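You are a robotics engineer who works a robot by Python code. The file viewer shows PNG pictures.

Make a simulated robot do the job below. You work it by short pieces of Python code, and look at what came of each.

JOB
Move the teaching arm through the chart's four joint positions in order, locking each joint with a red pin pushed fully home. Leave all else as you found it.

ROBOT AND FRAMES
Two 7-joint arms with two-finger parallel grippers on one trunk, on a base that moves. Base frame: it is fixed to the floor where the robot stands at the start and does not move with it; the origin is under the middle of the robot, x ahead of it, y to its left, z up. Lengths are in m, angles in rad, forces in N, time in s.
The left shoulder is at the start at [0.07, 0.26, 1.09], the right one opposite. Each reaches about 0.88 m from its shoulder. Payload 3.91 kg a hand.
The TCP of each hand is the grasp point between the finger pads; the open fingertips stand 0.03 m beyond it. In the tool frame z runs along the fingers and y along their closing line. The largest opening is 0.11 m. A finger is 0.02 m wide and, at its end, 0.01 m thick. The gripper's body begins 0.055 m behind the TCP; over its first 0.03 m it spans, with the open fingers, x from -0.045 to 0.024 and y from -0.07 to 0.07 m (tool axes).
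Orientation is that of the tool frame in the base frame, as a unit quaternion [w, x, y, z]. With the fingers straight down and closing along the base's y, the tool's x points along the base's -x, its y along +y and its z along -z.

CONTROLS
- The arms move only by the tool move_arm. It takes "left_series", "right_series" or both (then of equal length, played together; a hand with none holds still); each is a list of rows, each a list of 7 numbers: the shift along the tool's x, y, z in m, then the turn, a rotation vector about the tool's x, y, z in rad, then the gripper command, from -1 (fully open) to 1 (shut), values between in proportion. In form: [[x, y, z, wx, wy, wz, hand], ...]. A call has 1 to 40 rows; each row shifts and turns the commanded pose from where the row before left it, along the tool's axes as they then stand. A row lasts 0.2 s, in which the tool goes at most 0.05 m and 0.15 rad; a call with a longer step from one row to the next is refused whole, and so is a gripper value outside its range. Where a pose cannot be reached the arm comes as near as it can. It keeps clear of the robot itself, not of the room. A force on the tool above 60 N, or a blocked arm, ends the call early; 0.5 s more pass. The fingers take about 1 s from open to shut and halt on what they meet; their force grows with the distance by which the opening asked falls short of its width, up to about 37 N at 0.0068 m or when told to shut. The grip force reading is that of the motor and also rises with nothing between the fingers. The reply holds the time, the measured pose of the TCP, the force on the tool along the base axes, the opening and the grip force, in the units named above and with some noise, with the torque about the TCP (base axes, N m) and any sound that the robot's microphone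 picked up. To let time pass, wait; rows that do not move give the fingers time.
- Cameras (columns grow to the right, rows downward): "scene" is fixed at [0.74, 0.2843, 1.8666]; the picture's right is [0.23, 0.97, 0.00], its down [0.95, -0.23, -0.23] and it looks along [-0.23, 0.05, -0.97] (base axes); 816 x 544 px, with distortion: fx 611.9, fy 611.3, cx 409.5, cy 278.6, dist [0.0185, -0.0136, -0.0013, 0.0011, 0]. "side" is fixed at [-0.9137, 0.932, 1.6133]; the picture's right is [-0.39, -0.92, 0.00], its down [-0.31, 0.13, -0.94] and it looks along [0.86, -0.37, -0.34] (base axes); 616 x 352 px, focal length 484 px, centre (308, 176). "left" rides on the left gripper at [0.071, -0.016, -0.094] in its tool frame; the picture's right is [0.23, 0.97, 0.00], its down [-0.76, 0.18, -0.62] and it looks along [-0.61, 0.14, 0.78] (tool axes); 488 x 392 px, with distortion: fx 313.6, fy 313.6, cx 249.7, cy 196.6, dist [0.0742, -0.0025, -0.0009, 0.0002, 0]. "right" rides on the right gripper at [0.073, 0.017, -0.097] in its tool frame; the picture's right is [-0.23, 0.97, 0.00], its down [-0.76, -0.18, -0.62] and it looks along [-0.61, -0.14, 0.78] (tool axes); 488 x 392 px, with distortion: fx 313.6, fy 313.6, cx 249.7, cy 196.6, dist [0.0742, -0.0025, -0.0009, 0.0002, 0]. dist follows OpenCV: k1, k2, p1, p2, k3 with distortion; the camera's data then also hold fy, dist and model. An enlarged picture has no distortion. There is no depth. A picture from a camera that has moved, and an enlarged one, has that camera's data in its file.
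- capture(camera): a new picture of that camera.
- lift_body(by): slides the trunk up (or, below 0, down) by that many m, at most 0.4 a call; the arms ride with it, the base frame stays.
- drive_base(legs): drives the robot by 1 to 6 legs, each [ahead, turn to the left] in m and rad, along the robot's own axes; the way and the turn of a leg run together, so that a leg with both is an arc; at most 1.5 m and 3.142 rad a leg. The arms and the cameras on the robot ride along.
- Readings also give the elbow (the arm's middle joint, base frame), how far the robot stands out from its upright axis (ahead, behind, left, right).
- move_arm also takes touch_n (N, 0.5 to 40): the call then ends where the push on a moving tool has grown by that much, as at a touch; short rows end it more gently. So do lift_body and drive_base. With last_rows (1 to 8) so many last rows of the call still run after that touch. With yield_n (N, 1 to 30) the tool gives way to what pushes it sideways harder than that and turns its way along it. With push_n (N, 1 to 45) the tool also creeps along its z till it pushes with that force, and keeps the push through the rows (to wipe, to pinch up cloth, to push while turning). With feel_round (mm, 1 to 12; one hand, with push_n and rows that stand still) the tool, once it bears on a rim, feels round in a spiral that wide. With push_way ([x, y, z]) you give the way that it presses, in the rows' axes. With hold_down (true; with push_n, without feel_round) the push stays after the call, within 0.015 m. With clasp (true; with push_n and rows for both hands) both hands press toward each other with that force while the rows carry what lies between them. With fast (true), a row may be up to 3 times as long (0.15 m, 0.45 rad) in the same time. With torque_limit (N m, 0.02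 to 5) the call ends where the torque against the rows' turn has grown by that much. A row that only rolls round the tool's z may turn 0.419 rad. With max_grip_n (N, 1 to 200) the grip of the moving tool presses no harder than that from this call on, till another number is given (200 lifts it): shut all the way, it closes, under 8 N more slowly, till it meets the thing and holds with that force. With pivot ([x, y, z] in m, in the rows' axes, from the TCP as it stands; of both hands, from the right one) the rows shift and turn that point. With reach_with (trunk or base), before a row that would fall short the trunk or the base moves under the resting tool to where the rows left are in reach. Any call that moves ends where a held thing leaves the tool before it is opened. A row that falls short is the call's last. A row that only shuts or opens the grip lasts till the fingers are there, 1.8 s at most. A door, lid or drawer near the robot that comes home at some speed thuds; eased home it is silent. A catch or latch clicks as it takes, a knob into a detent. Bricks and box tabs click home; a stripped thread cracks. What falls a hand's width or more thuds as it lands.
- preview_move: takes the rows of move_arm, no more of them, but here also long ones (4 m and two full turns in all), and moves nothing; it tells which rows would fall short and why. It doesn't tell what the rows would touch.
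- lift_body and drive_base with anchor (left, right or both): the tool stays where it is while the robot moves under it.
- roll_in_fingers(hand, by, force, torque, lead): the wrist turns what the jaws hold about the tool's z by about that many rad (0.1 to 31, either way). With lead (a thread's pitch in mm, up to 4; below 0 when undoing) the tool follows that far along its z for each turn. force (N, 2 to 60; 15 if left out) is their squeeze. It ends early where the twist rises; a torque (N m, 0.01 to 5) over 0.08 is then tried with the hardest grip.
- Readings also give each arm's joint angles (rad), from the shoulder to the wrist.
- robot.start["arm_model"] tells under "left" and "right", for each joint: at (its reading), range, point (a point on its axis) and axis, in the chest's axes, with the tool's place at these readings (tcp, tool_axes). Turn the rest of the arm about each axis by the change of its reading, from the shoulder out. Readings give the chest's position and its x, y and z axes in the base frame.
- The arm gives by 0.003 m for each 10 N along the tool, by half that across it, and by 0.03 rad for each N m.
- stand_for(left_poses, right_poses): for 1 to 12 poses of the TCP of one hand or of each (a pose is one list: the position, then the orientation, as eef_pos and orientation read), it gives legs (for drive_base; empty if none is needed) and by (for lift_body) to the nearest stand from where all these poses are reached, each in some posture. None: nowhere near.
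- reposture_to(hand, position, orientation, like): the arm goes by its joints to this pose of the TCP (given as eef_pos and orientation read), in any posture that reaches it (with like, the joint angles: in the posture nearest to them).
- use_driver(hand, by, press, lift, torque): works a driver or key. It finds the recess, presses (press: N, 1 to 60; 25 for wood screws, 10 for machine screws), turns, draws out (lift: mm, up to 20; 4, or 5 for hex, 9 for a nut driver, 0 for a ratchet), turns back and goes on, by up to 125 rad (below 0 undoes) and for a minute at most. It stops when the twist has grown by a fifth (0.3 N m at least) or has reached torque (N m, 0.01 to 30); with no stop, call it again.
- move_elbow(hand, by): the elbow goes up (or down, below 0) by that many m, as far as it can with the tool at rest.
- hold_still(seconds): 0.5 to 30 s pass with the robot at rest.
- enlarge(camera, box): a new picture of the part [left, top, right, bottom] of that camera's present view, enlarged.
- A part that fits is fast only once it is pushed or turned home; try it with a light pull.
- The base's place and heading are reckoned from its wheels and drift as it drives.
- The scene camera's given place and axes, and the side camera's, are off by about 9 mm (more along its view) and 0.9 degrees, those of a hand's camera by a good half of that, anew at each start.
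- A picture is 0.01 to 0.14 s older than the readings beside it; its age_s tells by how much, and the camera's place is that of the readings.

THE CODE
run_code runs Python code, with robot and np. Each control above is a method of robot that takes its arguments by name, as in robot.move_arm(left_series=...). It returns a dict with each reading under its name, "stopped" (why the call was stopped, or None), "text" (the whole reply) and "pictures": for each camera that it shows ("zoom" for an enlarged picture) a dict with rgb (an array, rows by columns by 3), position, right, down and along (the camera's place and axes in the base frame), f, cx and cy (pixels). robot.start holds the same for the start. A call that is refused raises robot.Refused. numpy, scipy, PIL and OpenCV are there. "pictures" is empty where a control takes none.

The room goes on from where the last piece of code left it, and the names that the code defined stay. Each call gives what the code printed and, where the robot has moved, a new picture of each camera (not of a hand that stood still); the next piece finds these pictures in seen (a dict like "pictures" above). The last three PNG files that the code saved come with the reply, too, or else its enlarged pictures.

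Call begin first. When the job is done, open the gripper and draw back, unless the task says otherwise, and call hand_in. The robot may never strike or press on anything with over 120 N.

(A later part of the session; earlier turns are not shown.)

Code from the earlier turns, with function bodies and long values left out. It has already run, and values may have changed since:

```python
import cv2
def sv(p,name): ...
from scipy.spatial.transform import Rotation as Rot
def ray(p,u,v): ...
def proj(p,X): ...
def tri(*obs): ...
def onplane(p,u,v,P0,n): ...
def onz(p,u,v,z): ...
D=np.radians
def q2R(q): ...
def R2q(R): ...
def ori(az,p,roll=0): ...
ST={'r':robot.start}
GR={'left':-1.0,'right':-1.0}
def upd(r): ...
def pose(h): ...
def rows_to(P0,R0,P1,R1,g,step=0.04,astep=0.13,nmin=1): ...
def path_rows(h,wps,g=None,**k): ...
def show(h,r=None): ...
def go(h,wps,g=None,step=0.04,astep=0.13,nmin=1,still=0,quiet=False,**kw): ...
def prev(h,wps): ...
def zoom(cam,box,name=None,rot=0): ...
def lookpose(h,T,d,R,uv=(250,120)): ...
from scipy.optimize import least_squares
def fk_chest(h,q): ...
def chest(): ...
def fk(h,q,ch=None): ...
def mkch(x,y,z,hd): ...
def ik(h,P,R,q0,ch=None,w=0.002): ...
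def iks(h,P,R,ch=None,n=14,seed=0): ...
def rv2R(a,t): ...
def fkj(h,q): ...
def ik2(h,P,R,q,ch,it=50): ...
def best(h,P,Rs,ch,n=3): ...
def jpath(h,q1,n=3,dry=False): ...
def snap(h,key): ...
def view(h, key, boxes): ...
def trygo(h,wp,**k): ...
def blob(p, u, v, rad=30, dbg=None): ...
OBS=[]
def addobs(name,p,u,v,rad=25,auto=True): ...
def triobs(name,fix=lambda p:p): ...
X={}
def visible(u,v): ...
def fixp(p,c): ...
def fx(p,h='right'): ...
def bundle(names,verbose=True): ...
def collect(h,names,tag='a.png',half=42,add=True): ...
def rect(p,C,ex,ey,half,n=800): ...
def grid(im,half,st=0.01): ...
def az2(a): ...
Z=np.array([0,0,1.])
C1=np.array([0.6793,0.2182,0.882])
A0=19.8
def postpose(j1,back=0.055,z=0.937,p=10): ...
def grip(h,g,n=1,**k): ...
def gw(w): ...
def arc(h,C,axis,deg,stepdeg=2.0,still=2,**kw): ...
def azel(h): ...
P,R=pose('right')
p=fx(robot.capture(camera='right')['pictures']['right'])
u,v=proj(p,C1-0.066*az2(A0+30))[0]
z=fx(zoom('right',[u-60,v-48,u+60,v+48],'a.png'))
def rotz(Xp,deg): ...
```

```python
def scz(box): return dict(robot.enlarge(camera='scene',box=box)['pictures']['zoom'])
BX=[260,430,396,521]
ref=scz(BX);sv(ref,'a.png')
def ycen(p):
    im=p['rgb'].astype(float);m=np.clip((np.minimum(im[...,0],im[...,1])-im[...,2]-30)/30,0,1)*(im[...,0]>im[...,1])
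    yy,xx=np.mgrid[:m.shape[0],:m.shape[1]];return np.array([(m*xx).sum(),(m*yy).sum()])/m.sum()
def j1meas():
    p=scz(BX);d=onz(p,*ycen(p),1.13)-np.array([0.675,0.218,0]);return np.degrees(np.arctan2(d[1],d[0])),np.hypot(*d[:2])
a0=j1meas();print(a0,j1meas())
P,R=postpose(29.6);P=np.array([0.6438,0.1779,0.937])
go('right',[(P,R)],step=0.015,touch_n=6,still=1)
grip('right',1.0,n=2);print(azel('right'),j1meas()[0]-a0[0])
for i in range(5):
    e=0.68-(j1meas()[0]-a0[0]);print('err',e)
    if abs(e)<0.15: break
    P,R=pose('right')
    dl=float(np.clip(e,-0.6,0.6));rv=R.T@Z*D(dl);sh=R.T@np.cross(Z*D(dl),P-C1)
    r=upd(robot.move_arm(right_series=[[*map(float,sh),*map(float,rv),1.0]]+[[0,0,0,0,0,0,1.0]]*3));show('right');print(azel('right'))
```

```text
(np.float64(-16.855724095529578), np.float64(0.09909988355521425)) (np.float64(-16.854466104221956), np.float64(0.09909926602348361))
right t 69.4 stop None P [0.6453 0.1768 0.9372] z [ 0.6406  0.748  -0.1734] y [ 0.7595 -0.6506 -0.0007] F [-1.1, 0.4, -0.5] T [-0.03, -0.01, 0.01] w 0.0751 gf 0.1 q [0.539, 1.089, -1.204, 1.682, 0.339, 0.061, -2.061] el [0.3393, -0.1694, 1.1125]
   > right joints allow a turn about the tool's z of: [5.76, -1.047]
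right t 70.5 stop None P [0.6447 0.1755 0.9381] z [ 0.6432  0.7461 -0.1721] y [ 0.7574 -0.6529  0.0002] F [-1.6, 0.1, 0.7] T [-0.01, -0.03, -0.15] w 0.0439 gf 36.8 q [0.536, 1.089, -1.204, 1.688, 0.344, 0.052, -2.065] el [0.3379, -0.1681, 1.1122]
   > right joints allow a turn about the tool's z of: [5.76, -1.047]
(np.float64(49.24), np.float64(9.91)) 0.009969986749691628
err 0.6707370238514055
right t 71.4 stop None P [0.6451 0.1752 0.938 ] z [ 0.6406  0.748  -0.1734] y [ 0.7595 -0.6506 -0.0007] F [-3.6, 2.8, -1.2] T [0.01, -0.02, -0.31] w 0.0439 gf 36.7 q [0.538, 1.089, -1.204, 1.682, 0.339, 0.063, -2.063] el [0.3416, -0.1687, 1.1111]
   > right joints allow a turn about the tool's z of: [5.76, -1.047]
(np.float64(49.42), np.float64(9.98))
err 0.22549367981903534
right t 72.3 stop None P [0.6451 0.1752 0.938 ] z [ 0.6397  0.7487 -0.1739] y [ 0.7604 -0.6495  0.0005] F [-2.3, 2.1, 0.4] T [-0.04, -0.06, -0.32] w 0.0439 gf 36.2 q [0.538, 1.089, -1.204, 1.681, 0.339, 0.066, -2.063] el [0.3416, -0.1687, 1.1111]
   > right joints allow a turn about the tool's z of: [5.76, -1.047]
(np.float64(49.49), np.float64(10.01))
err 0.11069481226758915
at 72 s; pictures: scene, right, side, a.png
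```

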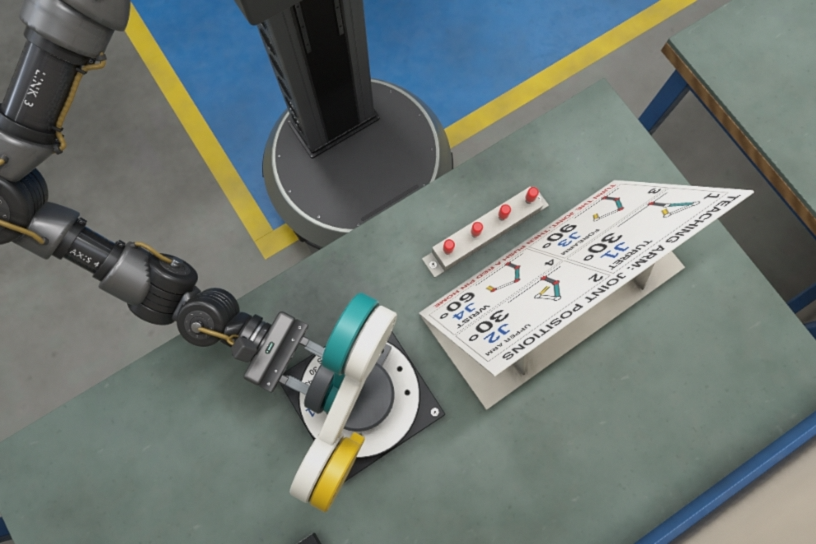

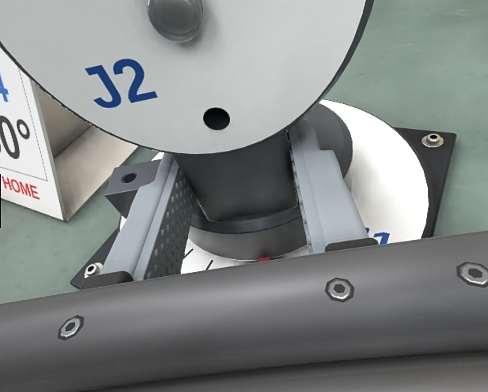

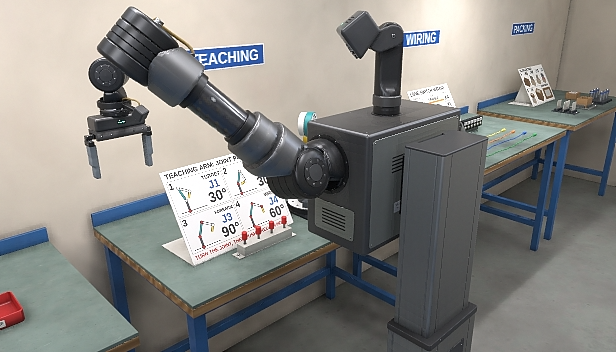

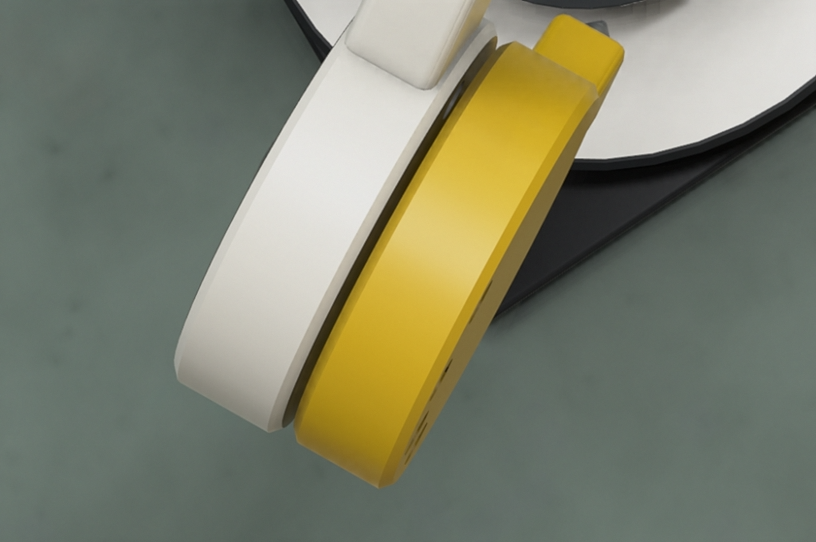

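```python
grip('right',gw(0.075),n=2)
P,R=pose('right')
go('right',[(P-0.07*R[:,2],R)],step=0.02,still=3)
print(j1meas()[0]-a0[0])
p=fx(robot.capture(camera='right')['pictures']['right'])
u,v=proj(p,C1-0.066*az2(A0+30))[0]
z=fx(zoom('right',[u-60,v-48,u+60,v+48]))
sv(grid(rect(z,C1-0.066*az2(A0+30),az2(A0+30-90),az2(A0+30),0.03,600),0.03,0.005),'b.png')
OBS[:]=[o for o in OBS if o[0] not in('lug30','j2b')]
o=collect('right',['lug30','j2b'],'c.png')
print('chest',ST['r']['chest position'],ST['r']['robot x, y, heading'])
```

```text
right t 73.3 stop None P [0.6458 0.1753 0.9371] z [ 0.631   0.7559 -0.1746] y [ 0.7677 -0.6408  0.0008] F [0.3, 0.1, -0.6] T [-0.02, -0.04, 0.03] w 0.0748 gf 0.0 q [0.543, 1.089, -1.204, 1.674, 0.332, 0.079, -2.061] el [0.3389, -0.1677, 1.1089]
   > right joints allow a turn about the tool's z of: [5.76, -1.047]
right t 74.8 stop None P [0.6011 0.1225 0.9504] z [ 0.63    0.7568 -0.1739] y [ 0.7685 -0.6399 -0.0006] F [-1.5, 0.1, 0.5] T [0.0, -0.02, -0.04] w 0.0748 gf 0.0 q [0.417, 1.253, -1.206, 1.805, 0.45, 0.117, -2.053] el [0.3051, -0.2105, 1.1494]
   > right joints allow a turn about the tool's z of: [5.236, -0.873]
0.6037315435724828
lug30 [241.8316 186.8134  70.6013  30.1572] pred 242.6 201.0 dia 0.0099
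j2b [253.8383 168.8845 104.873  100.0863] pred 249.4 195.7 dia 0.0098
chest [-0.0253, 0.3199, 1.278] [-0.0251, 0.3209, 0.335]
at 75 s; pictures: scene, right, side, b.png, c.png
```

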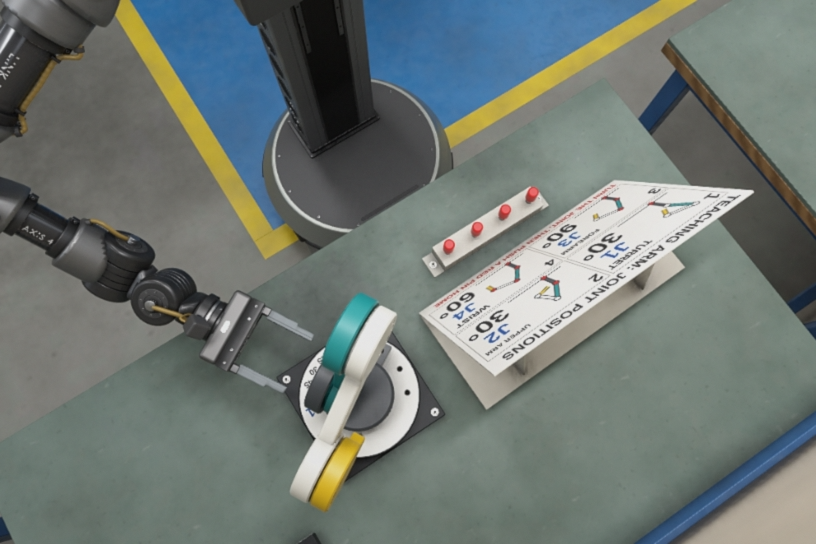

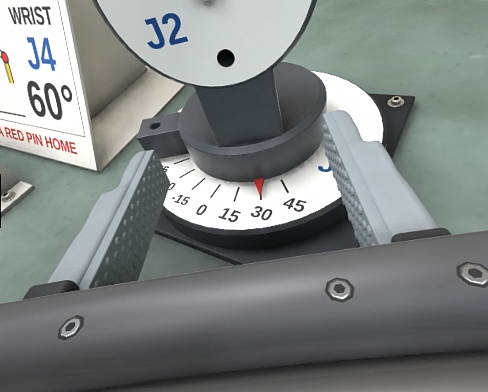

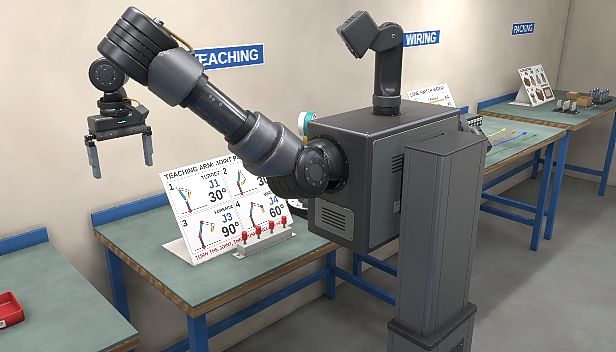

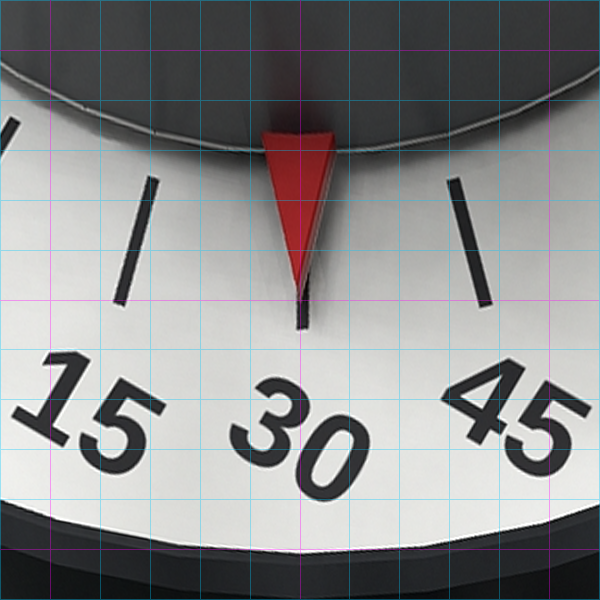

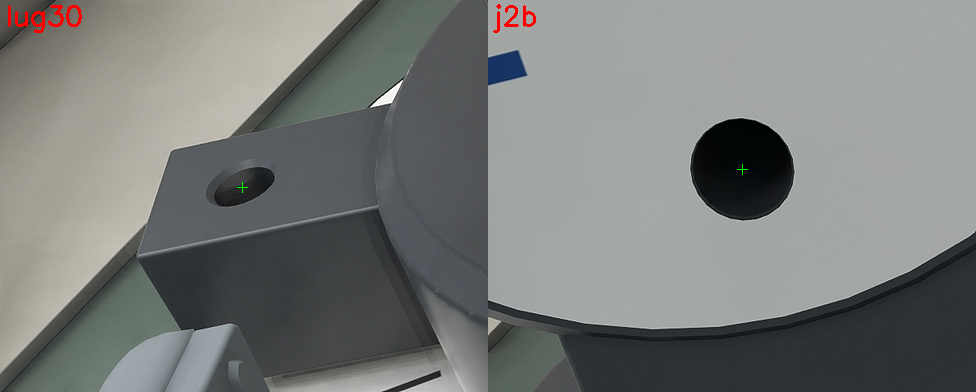

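```python
JA={'j2':-15,'j3':135,'j4':90}
NN=az2(A0+30);RR=az2(A0+30-90)   # dial normal (into the dials), and rightward in the dial plane
L2,L3=0.19,0.17
def tp(r,d,z): return np.r_[(C1+r*RR+d*NN)[:2],z]
def dirv(a): return np.array([np.sin(D(a)),np.cos(D(a))])
def hubs():
    h2=np.array([0,1.0]);h3=h2+L2*dirv(JA['j2']);h4=h3+L3*dirv(JA['j2']+JA['j3']);tip=h4+0.09*dirv(JA['j2']+JA['j3']+JA['j4']);return h2,h3,h4,tip
def sdf(Pts):
    Pts=np.atleast_2d(Pts);r=(Pts-C1)@RR;d=(Pts-C1)@NN;z=Pts[:,2];q=np.stack([r,z],1);out={}
    def ext(a,b): return np.hypot(np.maximum(a,0),np.maximum(b,0))+np.minimum(np.maximum(a,b),0)
    def slab(x,a,b): return np.maximum(a-x,x-b)
    def disc(c,rad): return np.linalg.norm(q-c,axis=1)-rad
    def seg(a,b,w):
        t=np.clip((q-a)@(b-a)/((b-a)@(b-a)),0,1);return np.linalg.norm(q-a-t[:,None]*(b-a),axis=1)-w
    h2,h3,h4,tip=hubs()
    out['table']=z-0.85
    out['plate']=ext(np.hypot(r,d)-0.094,z-0.883);out['turret']=ext(np.hypot(r,d)-0.055,z-0.913)
    out['lug']=ext(np.maximum(slab(r,-0.089,0),slab(d,-0.013,0.013)),z-0.909)
    out['dial2']=ext(np.minimum(disc(h2,0.049),seg(h2,np.array([0,0.9]),0.022)),slab(d,-0.051,-0.027))
    out['teal']=ext(np.minimum.reduce([disc(h2,0.048),disc(h3,0.045),seg(h2,h3,0.018)]),slab(d,-0.026,-0.002))
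    out['white']=ext(np.minimum.reduce([disc(h3,0.045),disc(h4,0.044),seg(h3,h4,0.016)]),slab(d,-0.001,0.023))
    out['yellow']=ext(np.minimum(disc(h4,0.044),seg(h4,tip,0.012)),slab(d,0.024,0.048))
    n=az2(20.5);w=az2(110.5);c0=np.array([0.565,0.342,0.85]);a=(Pts-c0)@n;b=(Pts-c0)@w;zz=z-0.85
    out['chart']=ext(np.maximum((zz*0.58-a)*0.865,zz-0.27),slab(b,-0.005,0.43))
    c0=np.array([0.453,0.49,0.85]);a=(Pts-c0)@n;b=(Pts-c0)@w
    out['rack']=ext(np.maximum(abs(a)-0.017,abs(b)-0.1),zz-0.045)
    return out
def handpts(w):
    p=[]
    for s in(-1,1):
        for z in np.linspace(-0.055,0.03,8):
            for x in(-0.01,0.01):
                for y in(0,0.01 if z>0.012 else 0.02): p.append([x,s*(w/2+y),z,0])
    for x in np.linspace(-0.045,0.024,4):
        for y in np.linspace(-0.07,0.07,7):
            for z in(-0.055,-0.085,-0.11): p.append([x,y,z,0])
    p+=[[0,0,z,0.048] for z in(-0.14,-0.17,-0.2,-0.23)]+[[0.08,0.017,-0.105,0.027]]
    return np.array(p)
def clear(P,R,w=0.02):
    hp=handpts(w);o=sdf(np.array(P)+hp[:,:3]@R.T);return {k:float((v-hp[:,3]).min()) for k,v in o.items()}
def clearpath(h,wps,w=None):
    w=ST['r'][h+'_grip_width'] if w is None else w;P,R=pose(h);m={}
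    for P1,R1 in wps:
        P1=P if P1 is None else np.array(P1,float);R1=R if R1 is None else R1;rv=Rot.from_matrix(R.T@R1).as_rotvec()
        for s in np.linspace(0,1,12):
            for k,v in clear(P+(P1-P)*s,R@Rot.from_rotvec(rv*s).as_matrix(),w).items(): m[k]=min(m.get(k,9),v)
        P,R=P1,R1
    m={k:round(v,3) for k,v in m.items() if v<0.05};print('clear',m);return min(list(m.values())+[0.05])
def safego(h,wp,mn=0.012,**k):
    c=clearpath(h,wp)
    if c<mn: print('TOO NEAR, not moved');return None
    return trygo(h,wp,**k)
for az,p in [(20,30),(30,30),(20,20),(10,30),(25,20)]:
    R=ori(az,p,180)
    print(az,p,[{k:round(v,3) for k,v in clear(np.array([0.621,0.266,z])-0.02*R[:,2],R,0.017).items() if v<0.03} for z in (0.98,0.925)],best('right',np.array([0.621,0.266,0.96])-0.02*R[:,2],[R],chest(),5))
for az in (40,55,70):
    R=ori(az,30,180);print(az,best('right',np.array([0.48,0.415,0.93])-0.02*R[:,2],[R],chest(),5))
R=ori(55,25,180);P=lookpose('right',[0.475,0.43,0.91],0.22,R,(250,140));print(P)
safego('right',[([0.53,0.10,0.99],ori(50,15,180)),([0.45,0.22,1.0],ori(55,20,180)),(P,R)],still=3)
```

```text
20 30 [{'dial2': 0.008, 'teal': 0.006}, {'plate': 0.028, 'turret': 0.003, 'lug': 0.002, 'dial2': 0.024}] (np.float64(0.42), 0, array([ 1.1 ,  0.91, -1.73,  2.1 ,  0.2 , -1.17, -1.66]), array([ 0.43, -0.09,  1.16]))
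30 30 [{'dial2': 0.006, 'teal': 0.003}, {'plate': 0.028, 'turret': 0.002, 'lug': 0.002, 'dial2': 0.016, 'teal': 0.028}] (np.float64(0.43), 0, array([ 0.5 ,  0.87, -0.83,  2.08, -0.23, -0.94, -1.92]), array([ 0.35, -0.11,  1.06]))
20 20 [{'dial2': 0.008, 'teal': 0.007}, {'plate': 0.029, 'turret': 0.002, 'lug': 0.003}] (np.float64(0.42), 0, array([ 0.47,  0.76, -1.12,  2.06,  0.75, -0.95, -2.58]), array([ 0.34, -0.08,  1.02]))
10 30 [{'dial2': 0.01, 'teal': 0.007}, {'plate': 0.028, 'turret': 0.005, 'lug': 0.002}] (np.float64(0.44), 0, array([ 1.23,  0.78, -1.71,  2.08, -0.62, -1.39, -0.8 ]), array([ 0.46, -0.04,  1.18]))
25 20 [{'dial2': 0.007, 'teal': 0.006}, {'plate': 0.029, 'turret': 0.001, 'lug': 0.003}] (np.float64(0.45), 0, array([ 0.43,  0.82, -1.03,  2.06,  0.5 , -0.88, -2.42]), array([ 0.34, -0.1 ,  1.03]))
40 (np.float64(0.24), 0, array([ 0.66,  0.52, -1.57,  2.16,  0.93, -1.14, -2.76]), array([0.38, 0.02, 1.01]))
55 (np.float64(0.36), 0, array([ 0.59,  0.68, -1.2 ,  2.15, -0.06, -0.9 , -2.17]), array([ 0.37, -0.04,  1.02]))
70 (np.float64(0.44), 0, array([ 0.7 ,  0.76, -1.2 ,  2.08, -0.32, -0.56, -2.06]), array([ 0.39, -0.06,  1.06]))
[0.435  0.3641 0.9767]
clear {'dial2': 0.042}
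every row is in reach
right t 77.7 stop None P [0.4339 0.3635 0.975 ] z [ 0.5234  0.7426 -0.4178] y [ 0.8177 -0.5757  0.0012] F [0.5, 0.4, 0.1] T [-0.01, -0.02, -0.02] w 0.0748 gf 0.0 q [0.501, 0.782, -1.26, 2.346, 0.255, -0.902, -2.429] el [0.3493, -0.0853, 1.029]
   > right joints allow a turn about the tool's z of: [5.411, -0.524]
at 78 s; pictures: scene, right, side
```

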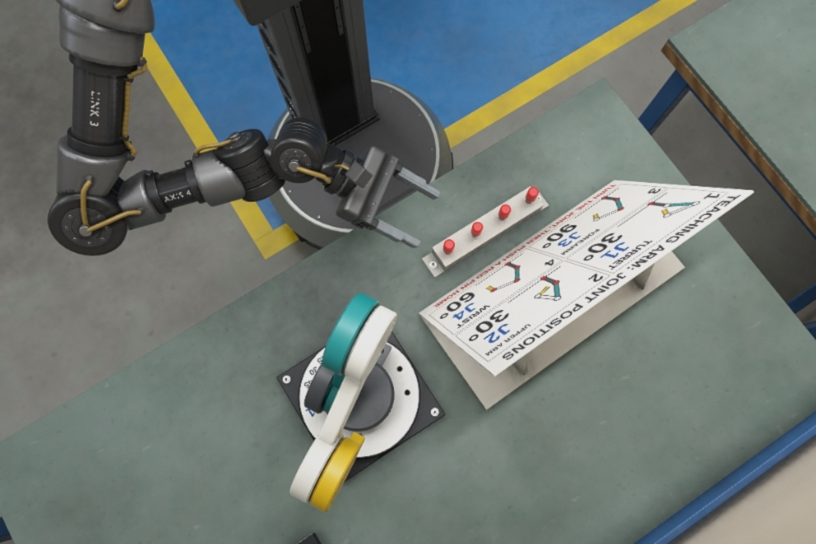

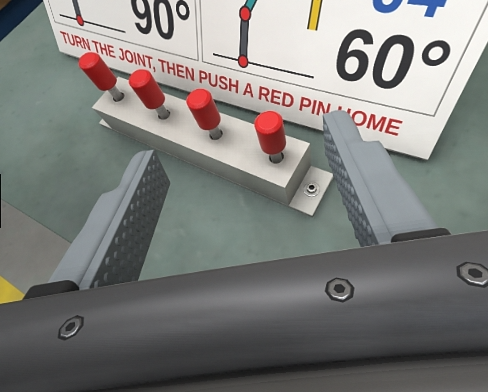

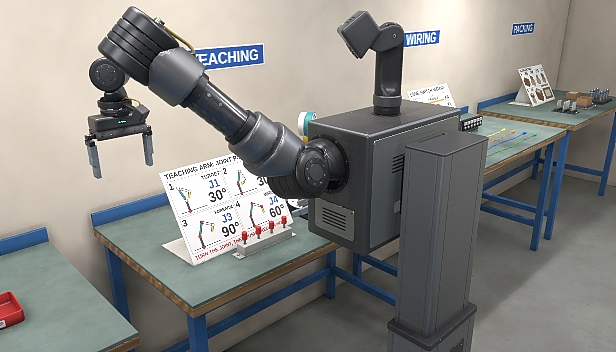

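```python
def redcont(p,u,v):
    im=p['rgb'].astype(np.float32);s=im[...,0]/(im[...,0]+im[...,1]+im[...,2]+10)
    m=(s>0.50).astype(np.uint8);m=cv2.morphologyEx(m,cv2.MORPH_OPEN,np.ones((5,5)))
    n,lab,st,cen=cv2.connectedComponentsWithStats(m)
    c=[i for i in range(1,n) if st[i,4]>800]
    i=min(c,key=lambda i:np.hypot(cen[i][0]-u,cen[i][1]-v))
    return max(cv2.findContours((lab==i).astype(np.uint8),cv2.RETR_EXTERNAL,cv2.CHAIN_APPROX_NONE)[0],key=len)[:,0].astype(float)
TH=np.linspace(0,2*np.pi,36,endpoint=False);DIRS=np.stack([np.cos(TH),np.sin(TH)],1)
def ring(c,ax,r,n=72):
    ax=ax/np.linalg.norm(ax);e1=np.cross(ax,[0.3,0.5,0.1]);e1/=np.linalg.norm(e1);e2=np.cross(ax,e1);t=np.linspace(0,2*np.pi,n,endpoint=False)
    return c+r*(np.cos(t)[:,None]*e1+np.sin(t)[:,None]*e2)
def headpts(top,ax,r,L,c=0.002):
    ax=ax/np.linalg.norm(ax)   # ax points from head to tip
    return np.vstack([ring(top,ax,r-c),ring(top+ax*c,ax,r),ring(top+ax*(L-c),ax,r),ring(top+ax*L,ax,r-c)])
PIN=[np.array(v) for v in [(0.480,0.415,0.935),(0.462,0.465,0.935),(0.444,0.515,0.935),(0.426,0.565,0.935)]]
POBS=[]
def pinviews(idx,tag='a.png'):
    p=fx(robot.capture(camera='right')['pictures']['right']);tiles=[]
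    for i in idx:
        u,v=proj(p,PIN[i]-[0,0,0.018])[0]
        if not visible(u,v): continue
        u0=int(np.clip(u-55,0,378));v0=int(np.clip(v-44,0,304));z=fx(zoom('right',[u0,v0,u0+110,v0+88]))
        k=redcont(z,*proj(z,PIN[i]-[0,0,0.014])[0]);POBS.append((i,z,k));im=z['rgb'].copy();cv2.polylines(im,[k.astype(np.int32)],True,(0,255,0),1);tiles.append(im)
    while len(tiles)%2: tiles.append(tiles[0]*0)
    sv(np.vstack([np.hstack(tiles[i:i+2]) for i in range(0,len(tiles),2)]),tag)
pinviews(range(4),'a.png')
R=ori(75,15,180);P=lookpose('right',[0.46,0.47,0.91],0.22,R,(250,140));print(P)
if safego('right',[(P,R)],still=3): pinviews(range(4),'b.png')
R=ori(45,30,215);P=lookpose('right',[0.46,0.47,0.91],0.24,R,(250,130));print(P)
if safego('right',[(P,R)],still=3): pinviews(range(4),'c.png')
```

```text
[0.4423 0.3844 0.9624]
clear {'rack': 0.05}
every row is in reach
right t 79.0 stop None P [0.4431 0.3852 0.9613] z [ 0.2498  0.9313 -0.2649] y [ 0.9658 -0.2591 -0.0001] F [-0.2, -0.8, 0.1] T [0.01, 0.0, 0.0] w 0.0748 gf 0.2 q [0.63, 0.855, -1.33, 2.126, 0.058, -0.302, -2.295] el [0.3711, -0.0998, 1.0631]
   > right joints allow a turn about the tool's z of: [5.236, -0.698]
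[0.4108 0.3892 0.9885]
clear {'rack': 0.047}
every row is in reach
right t 81.7 stop None P [0.4088 0.3904 0.9891] z [ 0.6132  0.615  -0.4958] y [ 0.3825 -0.7803 -0.4948] F [0.2, 0.3, -0.1] T [0.01, -0.01, -0.01] w 0.0748 gf 0.1 q [-0.04, 0.052, -0.679, 2.416, 0.649, -1.251, -3.03] el [0.135, 0.1025, 0.897]
   > right joints allow a turn about the tool's z of: [6.283, -0.698]
at 82 s; pictures: scene, right, side, a.png, b.png, c.png
```

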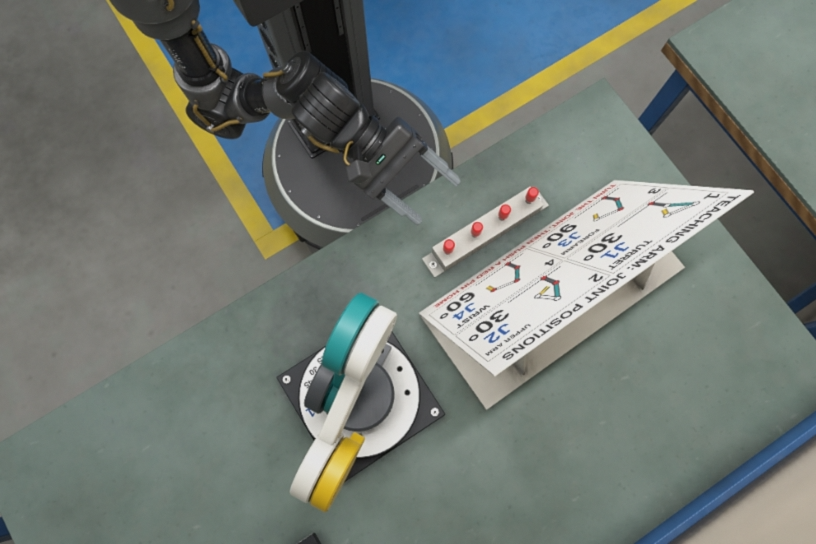

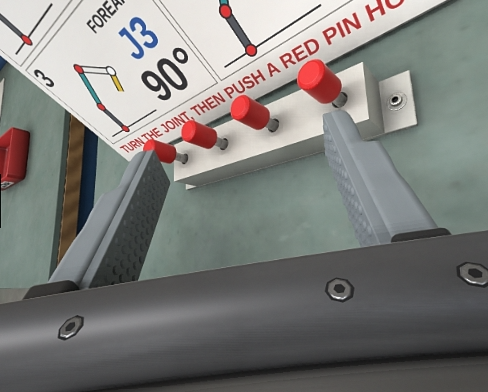

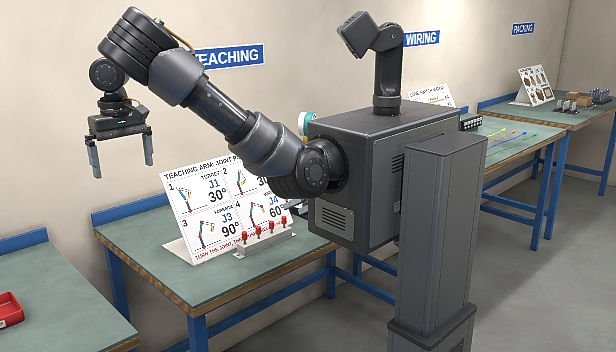

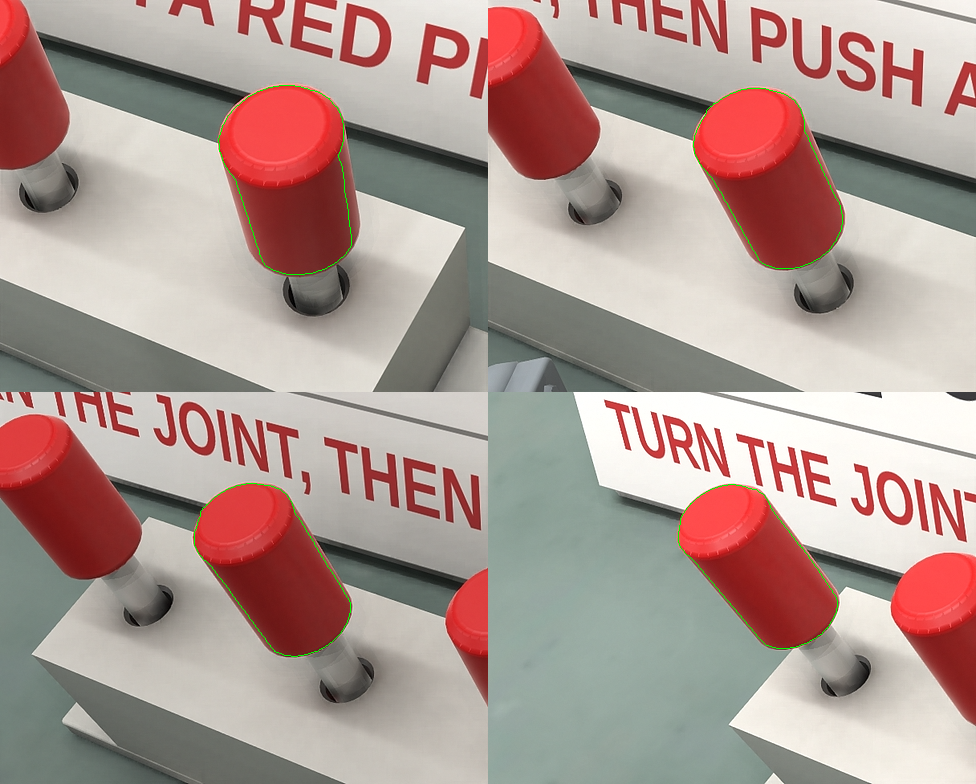

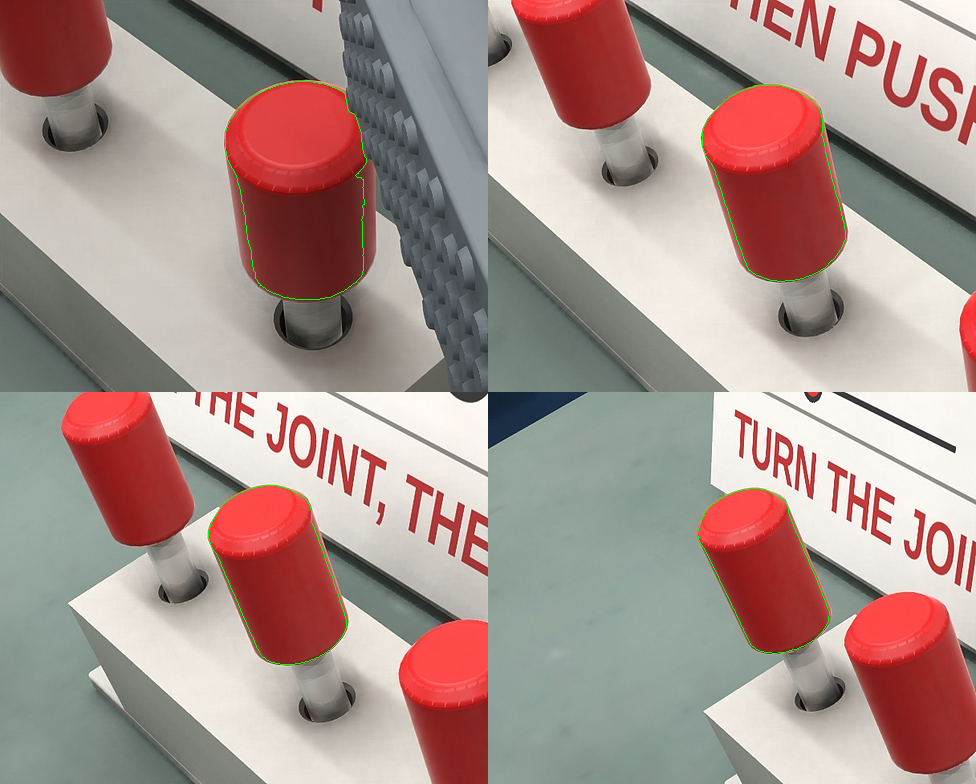

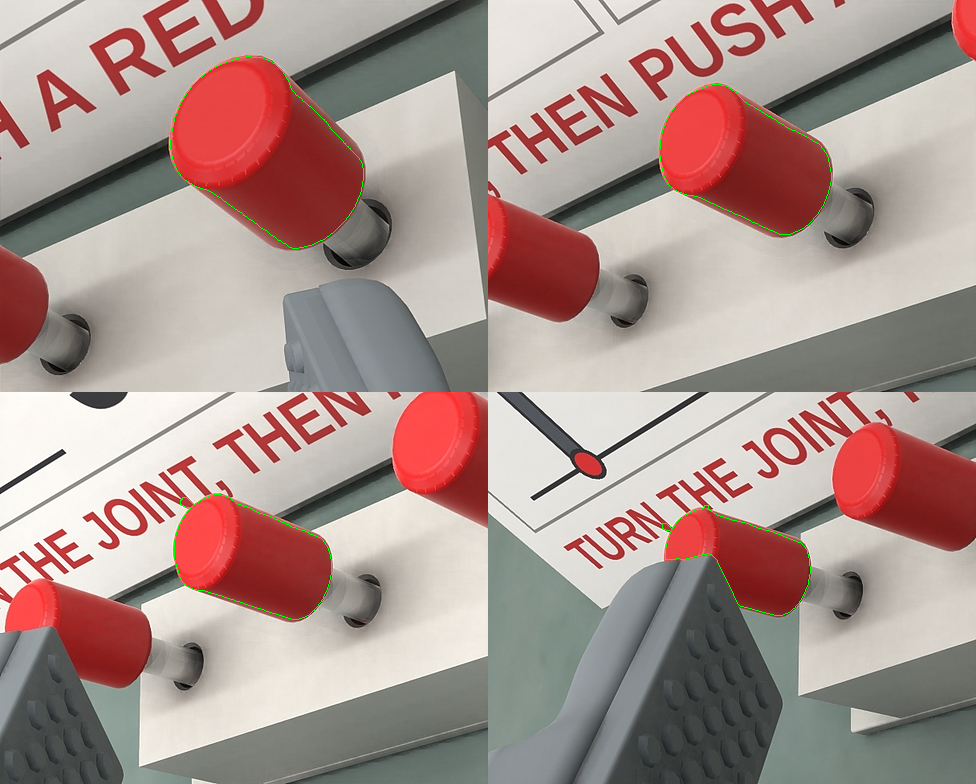

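```python
def redcont(p,u,v,th=0.405):
    im=p['rgb'].astype(np.float32);s=im[...,0]/(im[...,0]+im[...,1]+im[...,2]+10)
    m=(s>th).astype(np.uint8);m=cv2.morphologyEx(m,cv2.MORPH_OPEN,cv2.getStructuringElement(cv2.MORPH_ELLIPSE,(19,19)))
    n,lab,st,cen=cv2.connectedComponentsWithStats(m)
    c=[i for i in range(1,n) if st[i,4]>800]
    i=min(c,key=lambda i:np.hypot(cen[i][0]-u,cen[i][1]-v))
    return max(cv2.findContours((lab==i).astype(np.uint8),cv2.RETR_EXTERNAL,cv2.CHAIN_APPROX_NONE)[0],key=len)[:,0].astype(float)
PO=[(i,z,redcont(z,*proj(z,PIN[i]-[0,0,0.014])[0])) for j,(i,z,k) in enumerate(POBS) if j not in (11,)]
def f(x):
    res=[]
    for i,z,k in PO:
        pts=proj(z,headpts(np.r_[x[2*i:2*i+2],x[8]],-Z,x[9],x[10]))
        res+=list(((pts@DIRS.T).max(0)-(k@DIRS.T).max(0))/z['f']*0.2/0.0005)
    return res
s=least_squares(f,np.r_[np.concatenate([p[:2] for p in PIN]),0.935,0.009,0.03],loss='soft_l1',x_scale=0.001)
print(s.x,(np.sqrt((s.fun.reshape(-1,36)**2).mean(1))*0.5).round(2))
PIN=[np.r_[s.x[2*i:2*i+2],s.x[8]] for i in range(4)];HR,HL=s.x[9:11]
print(np.linalg.norm(np.diff(PIN,axis=0),axis=1))
z=POBS[0][1];print('rack top',onplane(z,316,289,PIN[0],az2(55)))
tiles=[]
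for i,z,k in [PO[j] for j in (0,4,8,1)]:
    im=z['rgb'].copy();cv2.polylines(im,[k.astype(np.int32)],True,(0,255,0),1);cv2.polylines(im,[cv2.convexHull(proj(z,headpts(PIN[i],-Z,HR,HL)).astype(np.float32)).astype(np.int32)],True,(0,0,255),1);tiles.append(im)
sv(np.vstack([np.hstack(tiles[i:i+2]) for i in range(0,len(tiles),2)]),'a.png')
```

```text
[0.4864 0.414  0.4684 0.4654 0.4503 0.5169 0.4324 0.5683 0.9285 0.0088 0.0269] [0.54 0.41 0.33 0.18 0.47 0.26 0.2  0.22 0.39 0.32 0.24]
[0.0545 0.0546 0.0545]
rack top [0.4869 0.4136 0.8855]
at 82 s; pictures: a.png
```

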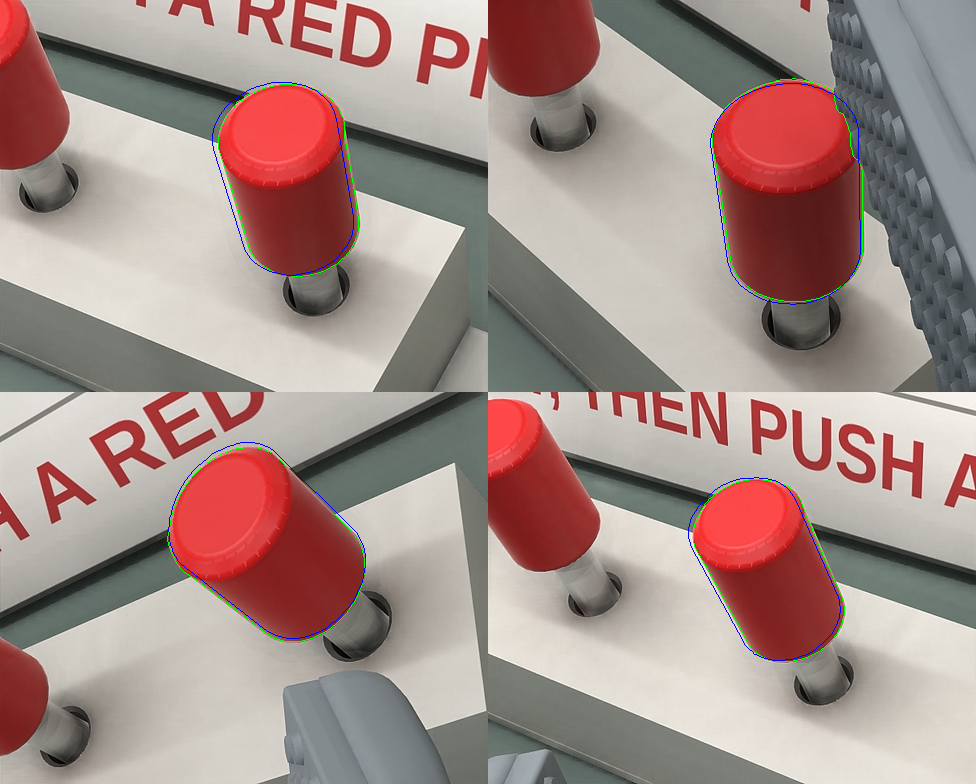

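```python
Rg=ori(55,25,180);G=np.r_[PIN[0][:2],0.919];Pg=G-0.018*Rg[:,2]
safego('right',[(Pg-0.06*Rg[:,2]+[0,0,0.01],Rg)],g=gw(0.042),still=2)
el=ST['r']['right_elbow'][2]
if el<1.0: r=upd(robot.move_elbow(hand='right',by=1.04-el));show('right')
go('right',[(Pg-0.035*Rg[:,2],Rg)],step=0.015,still=3)
def fitpin(i,tag='a.png',half=60):
    p=fx(robot.capture(camera='right')['pictures']['right']);u,v=proj(p,PIN[i]-[0,0,0.018])[0]
    z=fx(zoom('right',[u-half,max(0,v-half*0.8),u+half,max(0,v-half*0.8)+1.6*half]));k=redcont(z,*proj(z,PIN[i]-[0,0,0.014])[0])
    def f(x):
        pts=proj(z,headpts(PIN[i]+x,-Z,HR,HL));return np.r_[((pts@DIRS.T).max(0)-(k@DIRS.T).max(0))/z['f']*0.15/0.0003,x/0.0007]
    s=least_squares(f,np.zeros(3),loss='soft_l1',x_scale=0.001);print('pin shift',s.x,'rms mm',np.sqrt((s.fun[:36]**2).mean())*0.3)
    im=z['rgb'].copy();cv2.polylines(im,[k.astype(np.int32)],True,(0,255,0),1);cv2.polylines(im,[cv2.convexHull(proj(z,headpts(PIN[i],-Z,HR,HL)).astype(np.float32)).astype(np.int32)],True,(0,0,255),1);sv(im,tag)
    return s.x
dx=fitpin(0)
```

```text
clear {}
every row is in reach
right t 83.6 stop None P [0.4479 0.3556 0.9612] z [ 0.5217  0.742  -0.4211] y [ 0.817  -0.5766 -0.0038] F [-0.2, -0.3, -0.4] T [0.02, 0.01, -0.02] w 0.0416 gf 0.0 q [0.438, 0.799, -1.154, 2.297, 0.143, -0.827, -2.372] el [0.3344, -0.0948, 1.0246]
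   > right joints allow a turn about the tool's z of: [5.236, -0.524]
right t 84.6 stop None P [0.4598 0.3749 0.9434] z [ 0.5236  0.7417 -0.4193] y [ 0.8159 -0.5782 -0.004 ] F [0.3, 0.0, -0.7] T [-0.02, -0.01, 0.0] w 0.0416 gf 0.0 q [0.445, 0.738, -1.159, 2.204, 0.14, -0.791, -2.384] el [0.3341, -0.0759, 1.0123]
   > right joints allow a turn about the tool's z of: [5.411, -0.524]
pin shift [-0.0003 -0.001  -0.0009] rms mm 0.06922419734156333
at 85 s; pictures: scene, right, side, a.png
```

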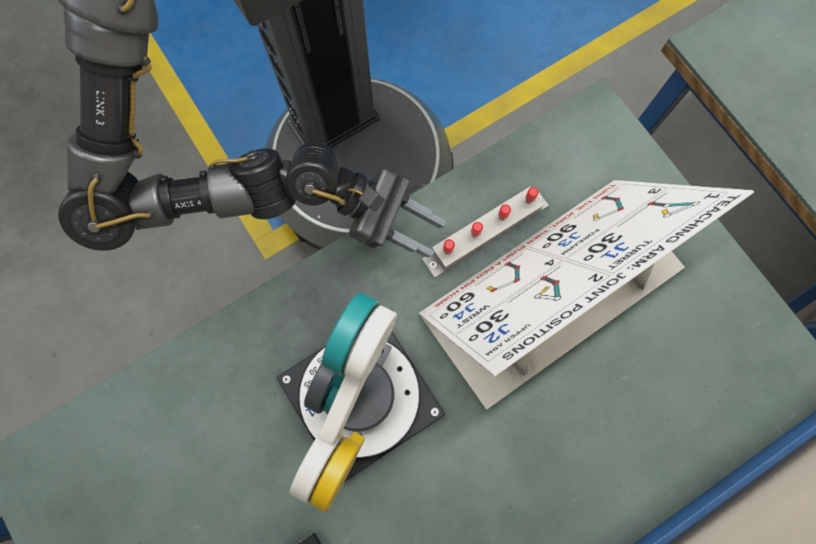

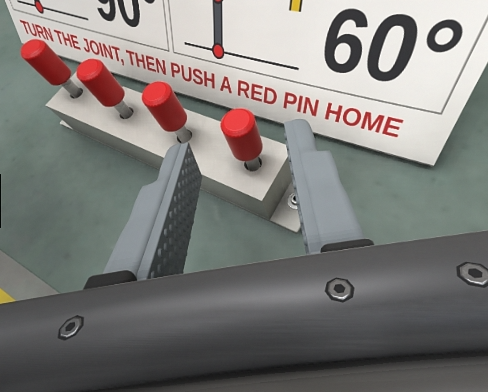

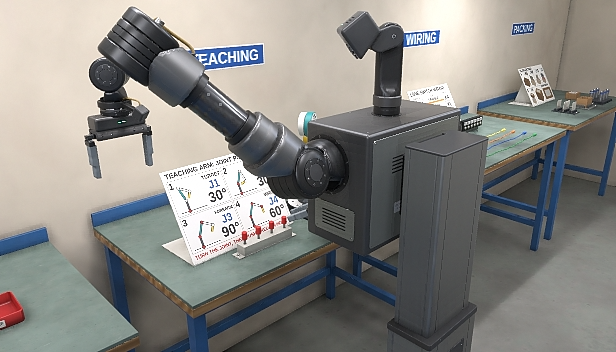

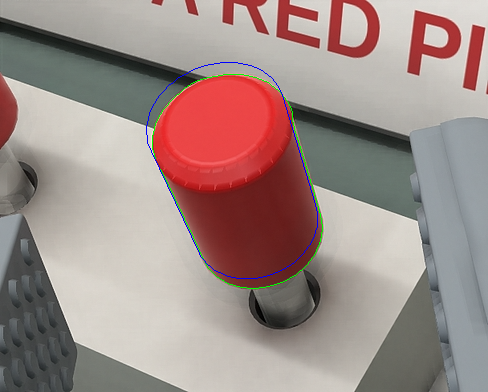

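```python
Pg=G+dx-0.018*Rg[:,2]
go('right',[(Pg,Rg)],step=0.01,touch_n=5,still=3)
dx2=fitpin(0,half=75)
P,R=pose('right');print('pin in tool',R.T@(G+dx2-P))
```

```text
right t 86.8 stop None P [0.4746 0.3989 0.9238] z [ 0.5131  0.7435 -0.4288] y [ 0.8224 -0.5688 -0.0022] F [-0.3, -0.2, 0.0] T [0.0, 0.0, -0.01] w 0.0416 gf 0.1 q [0.482, 0.672, -1.166, 2.093, 0.101, -0.756, -2.363] el [0.3453, -0.0496, 1.004]
   > right joints allow a turn about the tool's z of: [5.76, -0.698]
pin shift [ 0.0003  0.0008 -0.0006] rms mm 0.07495811239515658
pin in tool [0.0037 0.0009 0.0204]
at 87 s; pictures: scene, right, side, a.png
```

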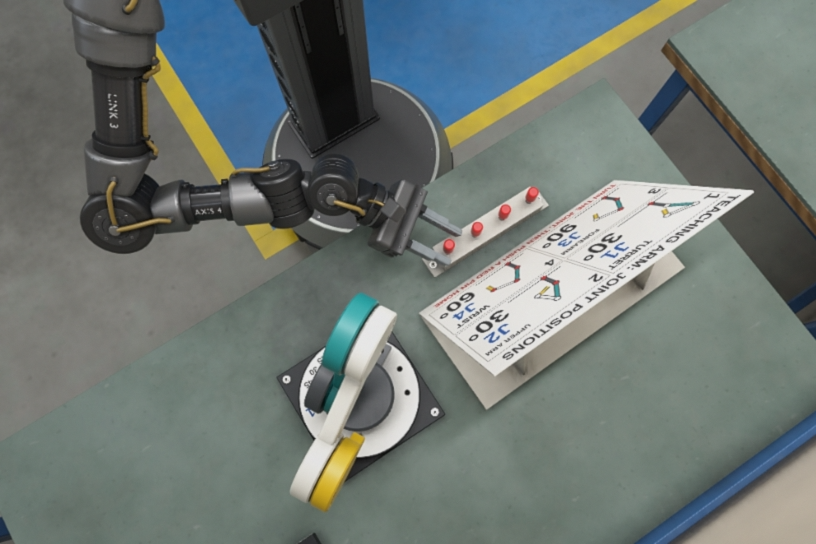

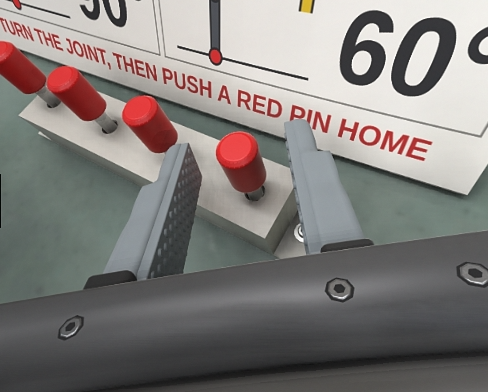

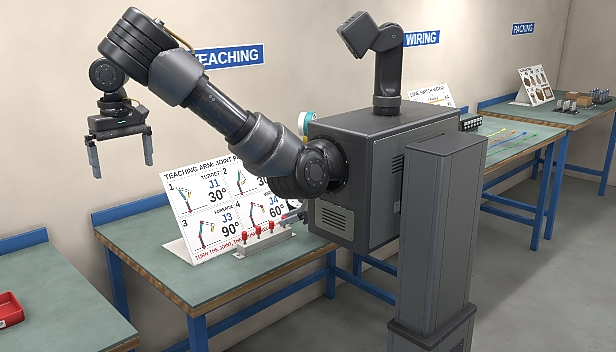

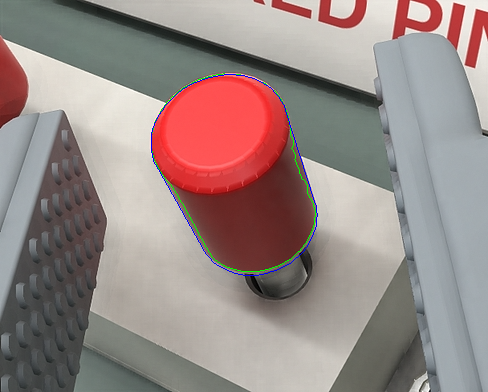

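```python
def tmove(h,d,rv=(0,0,0),n=1,still=2,**k):
    row=[float(v)/n for v in list(d)+list(rv)]+[GR[h]]
    r=upd(robot.move_arm(**{h+'_series':[row]*n+[[0,0,0,0,0,0,GR[h]]]*still},**k));show(h);return r
def wmove(h,d,n=1,**k): return tmove(h,pose(h)[1].T@np.array(d,float),n=n,**k)
tmove('right',[0.003,0.0007,0.002])
grip('right',1.0,n=2,max_grip_n=20)
grip('right',1.0,n=2,max_grip_n=200)
Pgr,Rgr=pose('right');print('top in tool',Rgr.T@(PIN[0]-Pgr))
r=wmove('right',[0,0,0.06],n=8,touch_n=10)
p=zoom('right',[150,80,350,240],'a.png')
```

```text
right t 87.5 stop None P [0.4772 0.4011 0.9256] z [ 0.5131  0.7435 -0.4288] y [ 0.8224 -0.5688 -0.0022] F [0.8, -0.5, -0.3] T [0.03, 0.01, 0.01] w 0.0416 gf 0.1 q [0.49, 0.668, -1.164, 2.087, 0.091, -0.756, -2.353] el [0.3477, -0.0502, 1.0074]
   > right joints allow a turn about the tool's z of: [5.76, -0.698]
right t 89.4 stop None P [0.4771 0.4016 0.9262] z [ 0.5151  0.7423 -0.4284] y [ 0.8224 -0.5689  0.0031] F [-0.2, -0.2, 0.9] T [-0.02, 0.03, 0.01] w 0.017 gf 18.1 q [0.489, 0.665, -1.166, 2.087, 0.094, -0.759, -2.36] el [0.3482, -0.048, 1.0058]
   > right joints allow a turn about the tool's z of: [5.76, -0.698]
right t 89.9 stop None P [0.4771 0.4016 0.9262] z [ 0.5151  0.7423 -0.4284] y [ 0.8224 -0.5689  0.0031] F [0.6, -1.0, 2.0] T [-0.01, 0.0, -0.02] w 0.0166 gf 37.1 q [0.49, 0.665, -1.166, 2.089, 0.094, -0.759, -2.36] el [0.3482, -0.048, 1.0058]
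   > right joints allow a turn about the tool's z of: [5.76, -0.698]
top in tool [0.0087 0.0006 0.013 ]
right t 92.9 stop None P [0.4773 0.4003 0.9861] z [ 0.5162  0.7414 -0.4288] y [ 0.8211 -0.5708  0.0016] F [0.3, -0.2, -0.2] T [0.0, 0.03, 0.0] w 0.0162 gf 37.2 q [0.621, 0.7, -1.141, 2.222, -0.101, -0.904, -2.138] el [0.3793, -0.0485, 1.0368]
   > right joints allow a turn about the tool's z of: [5.236, -0.873]
at 93 s; pictures: scene, right, side, a.png
```

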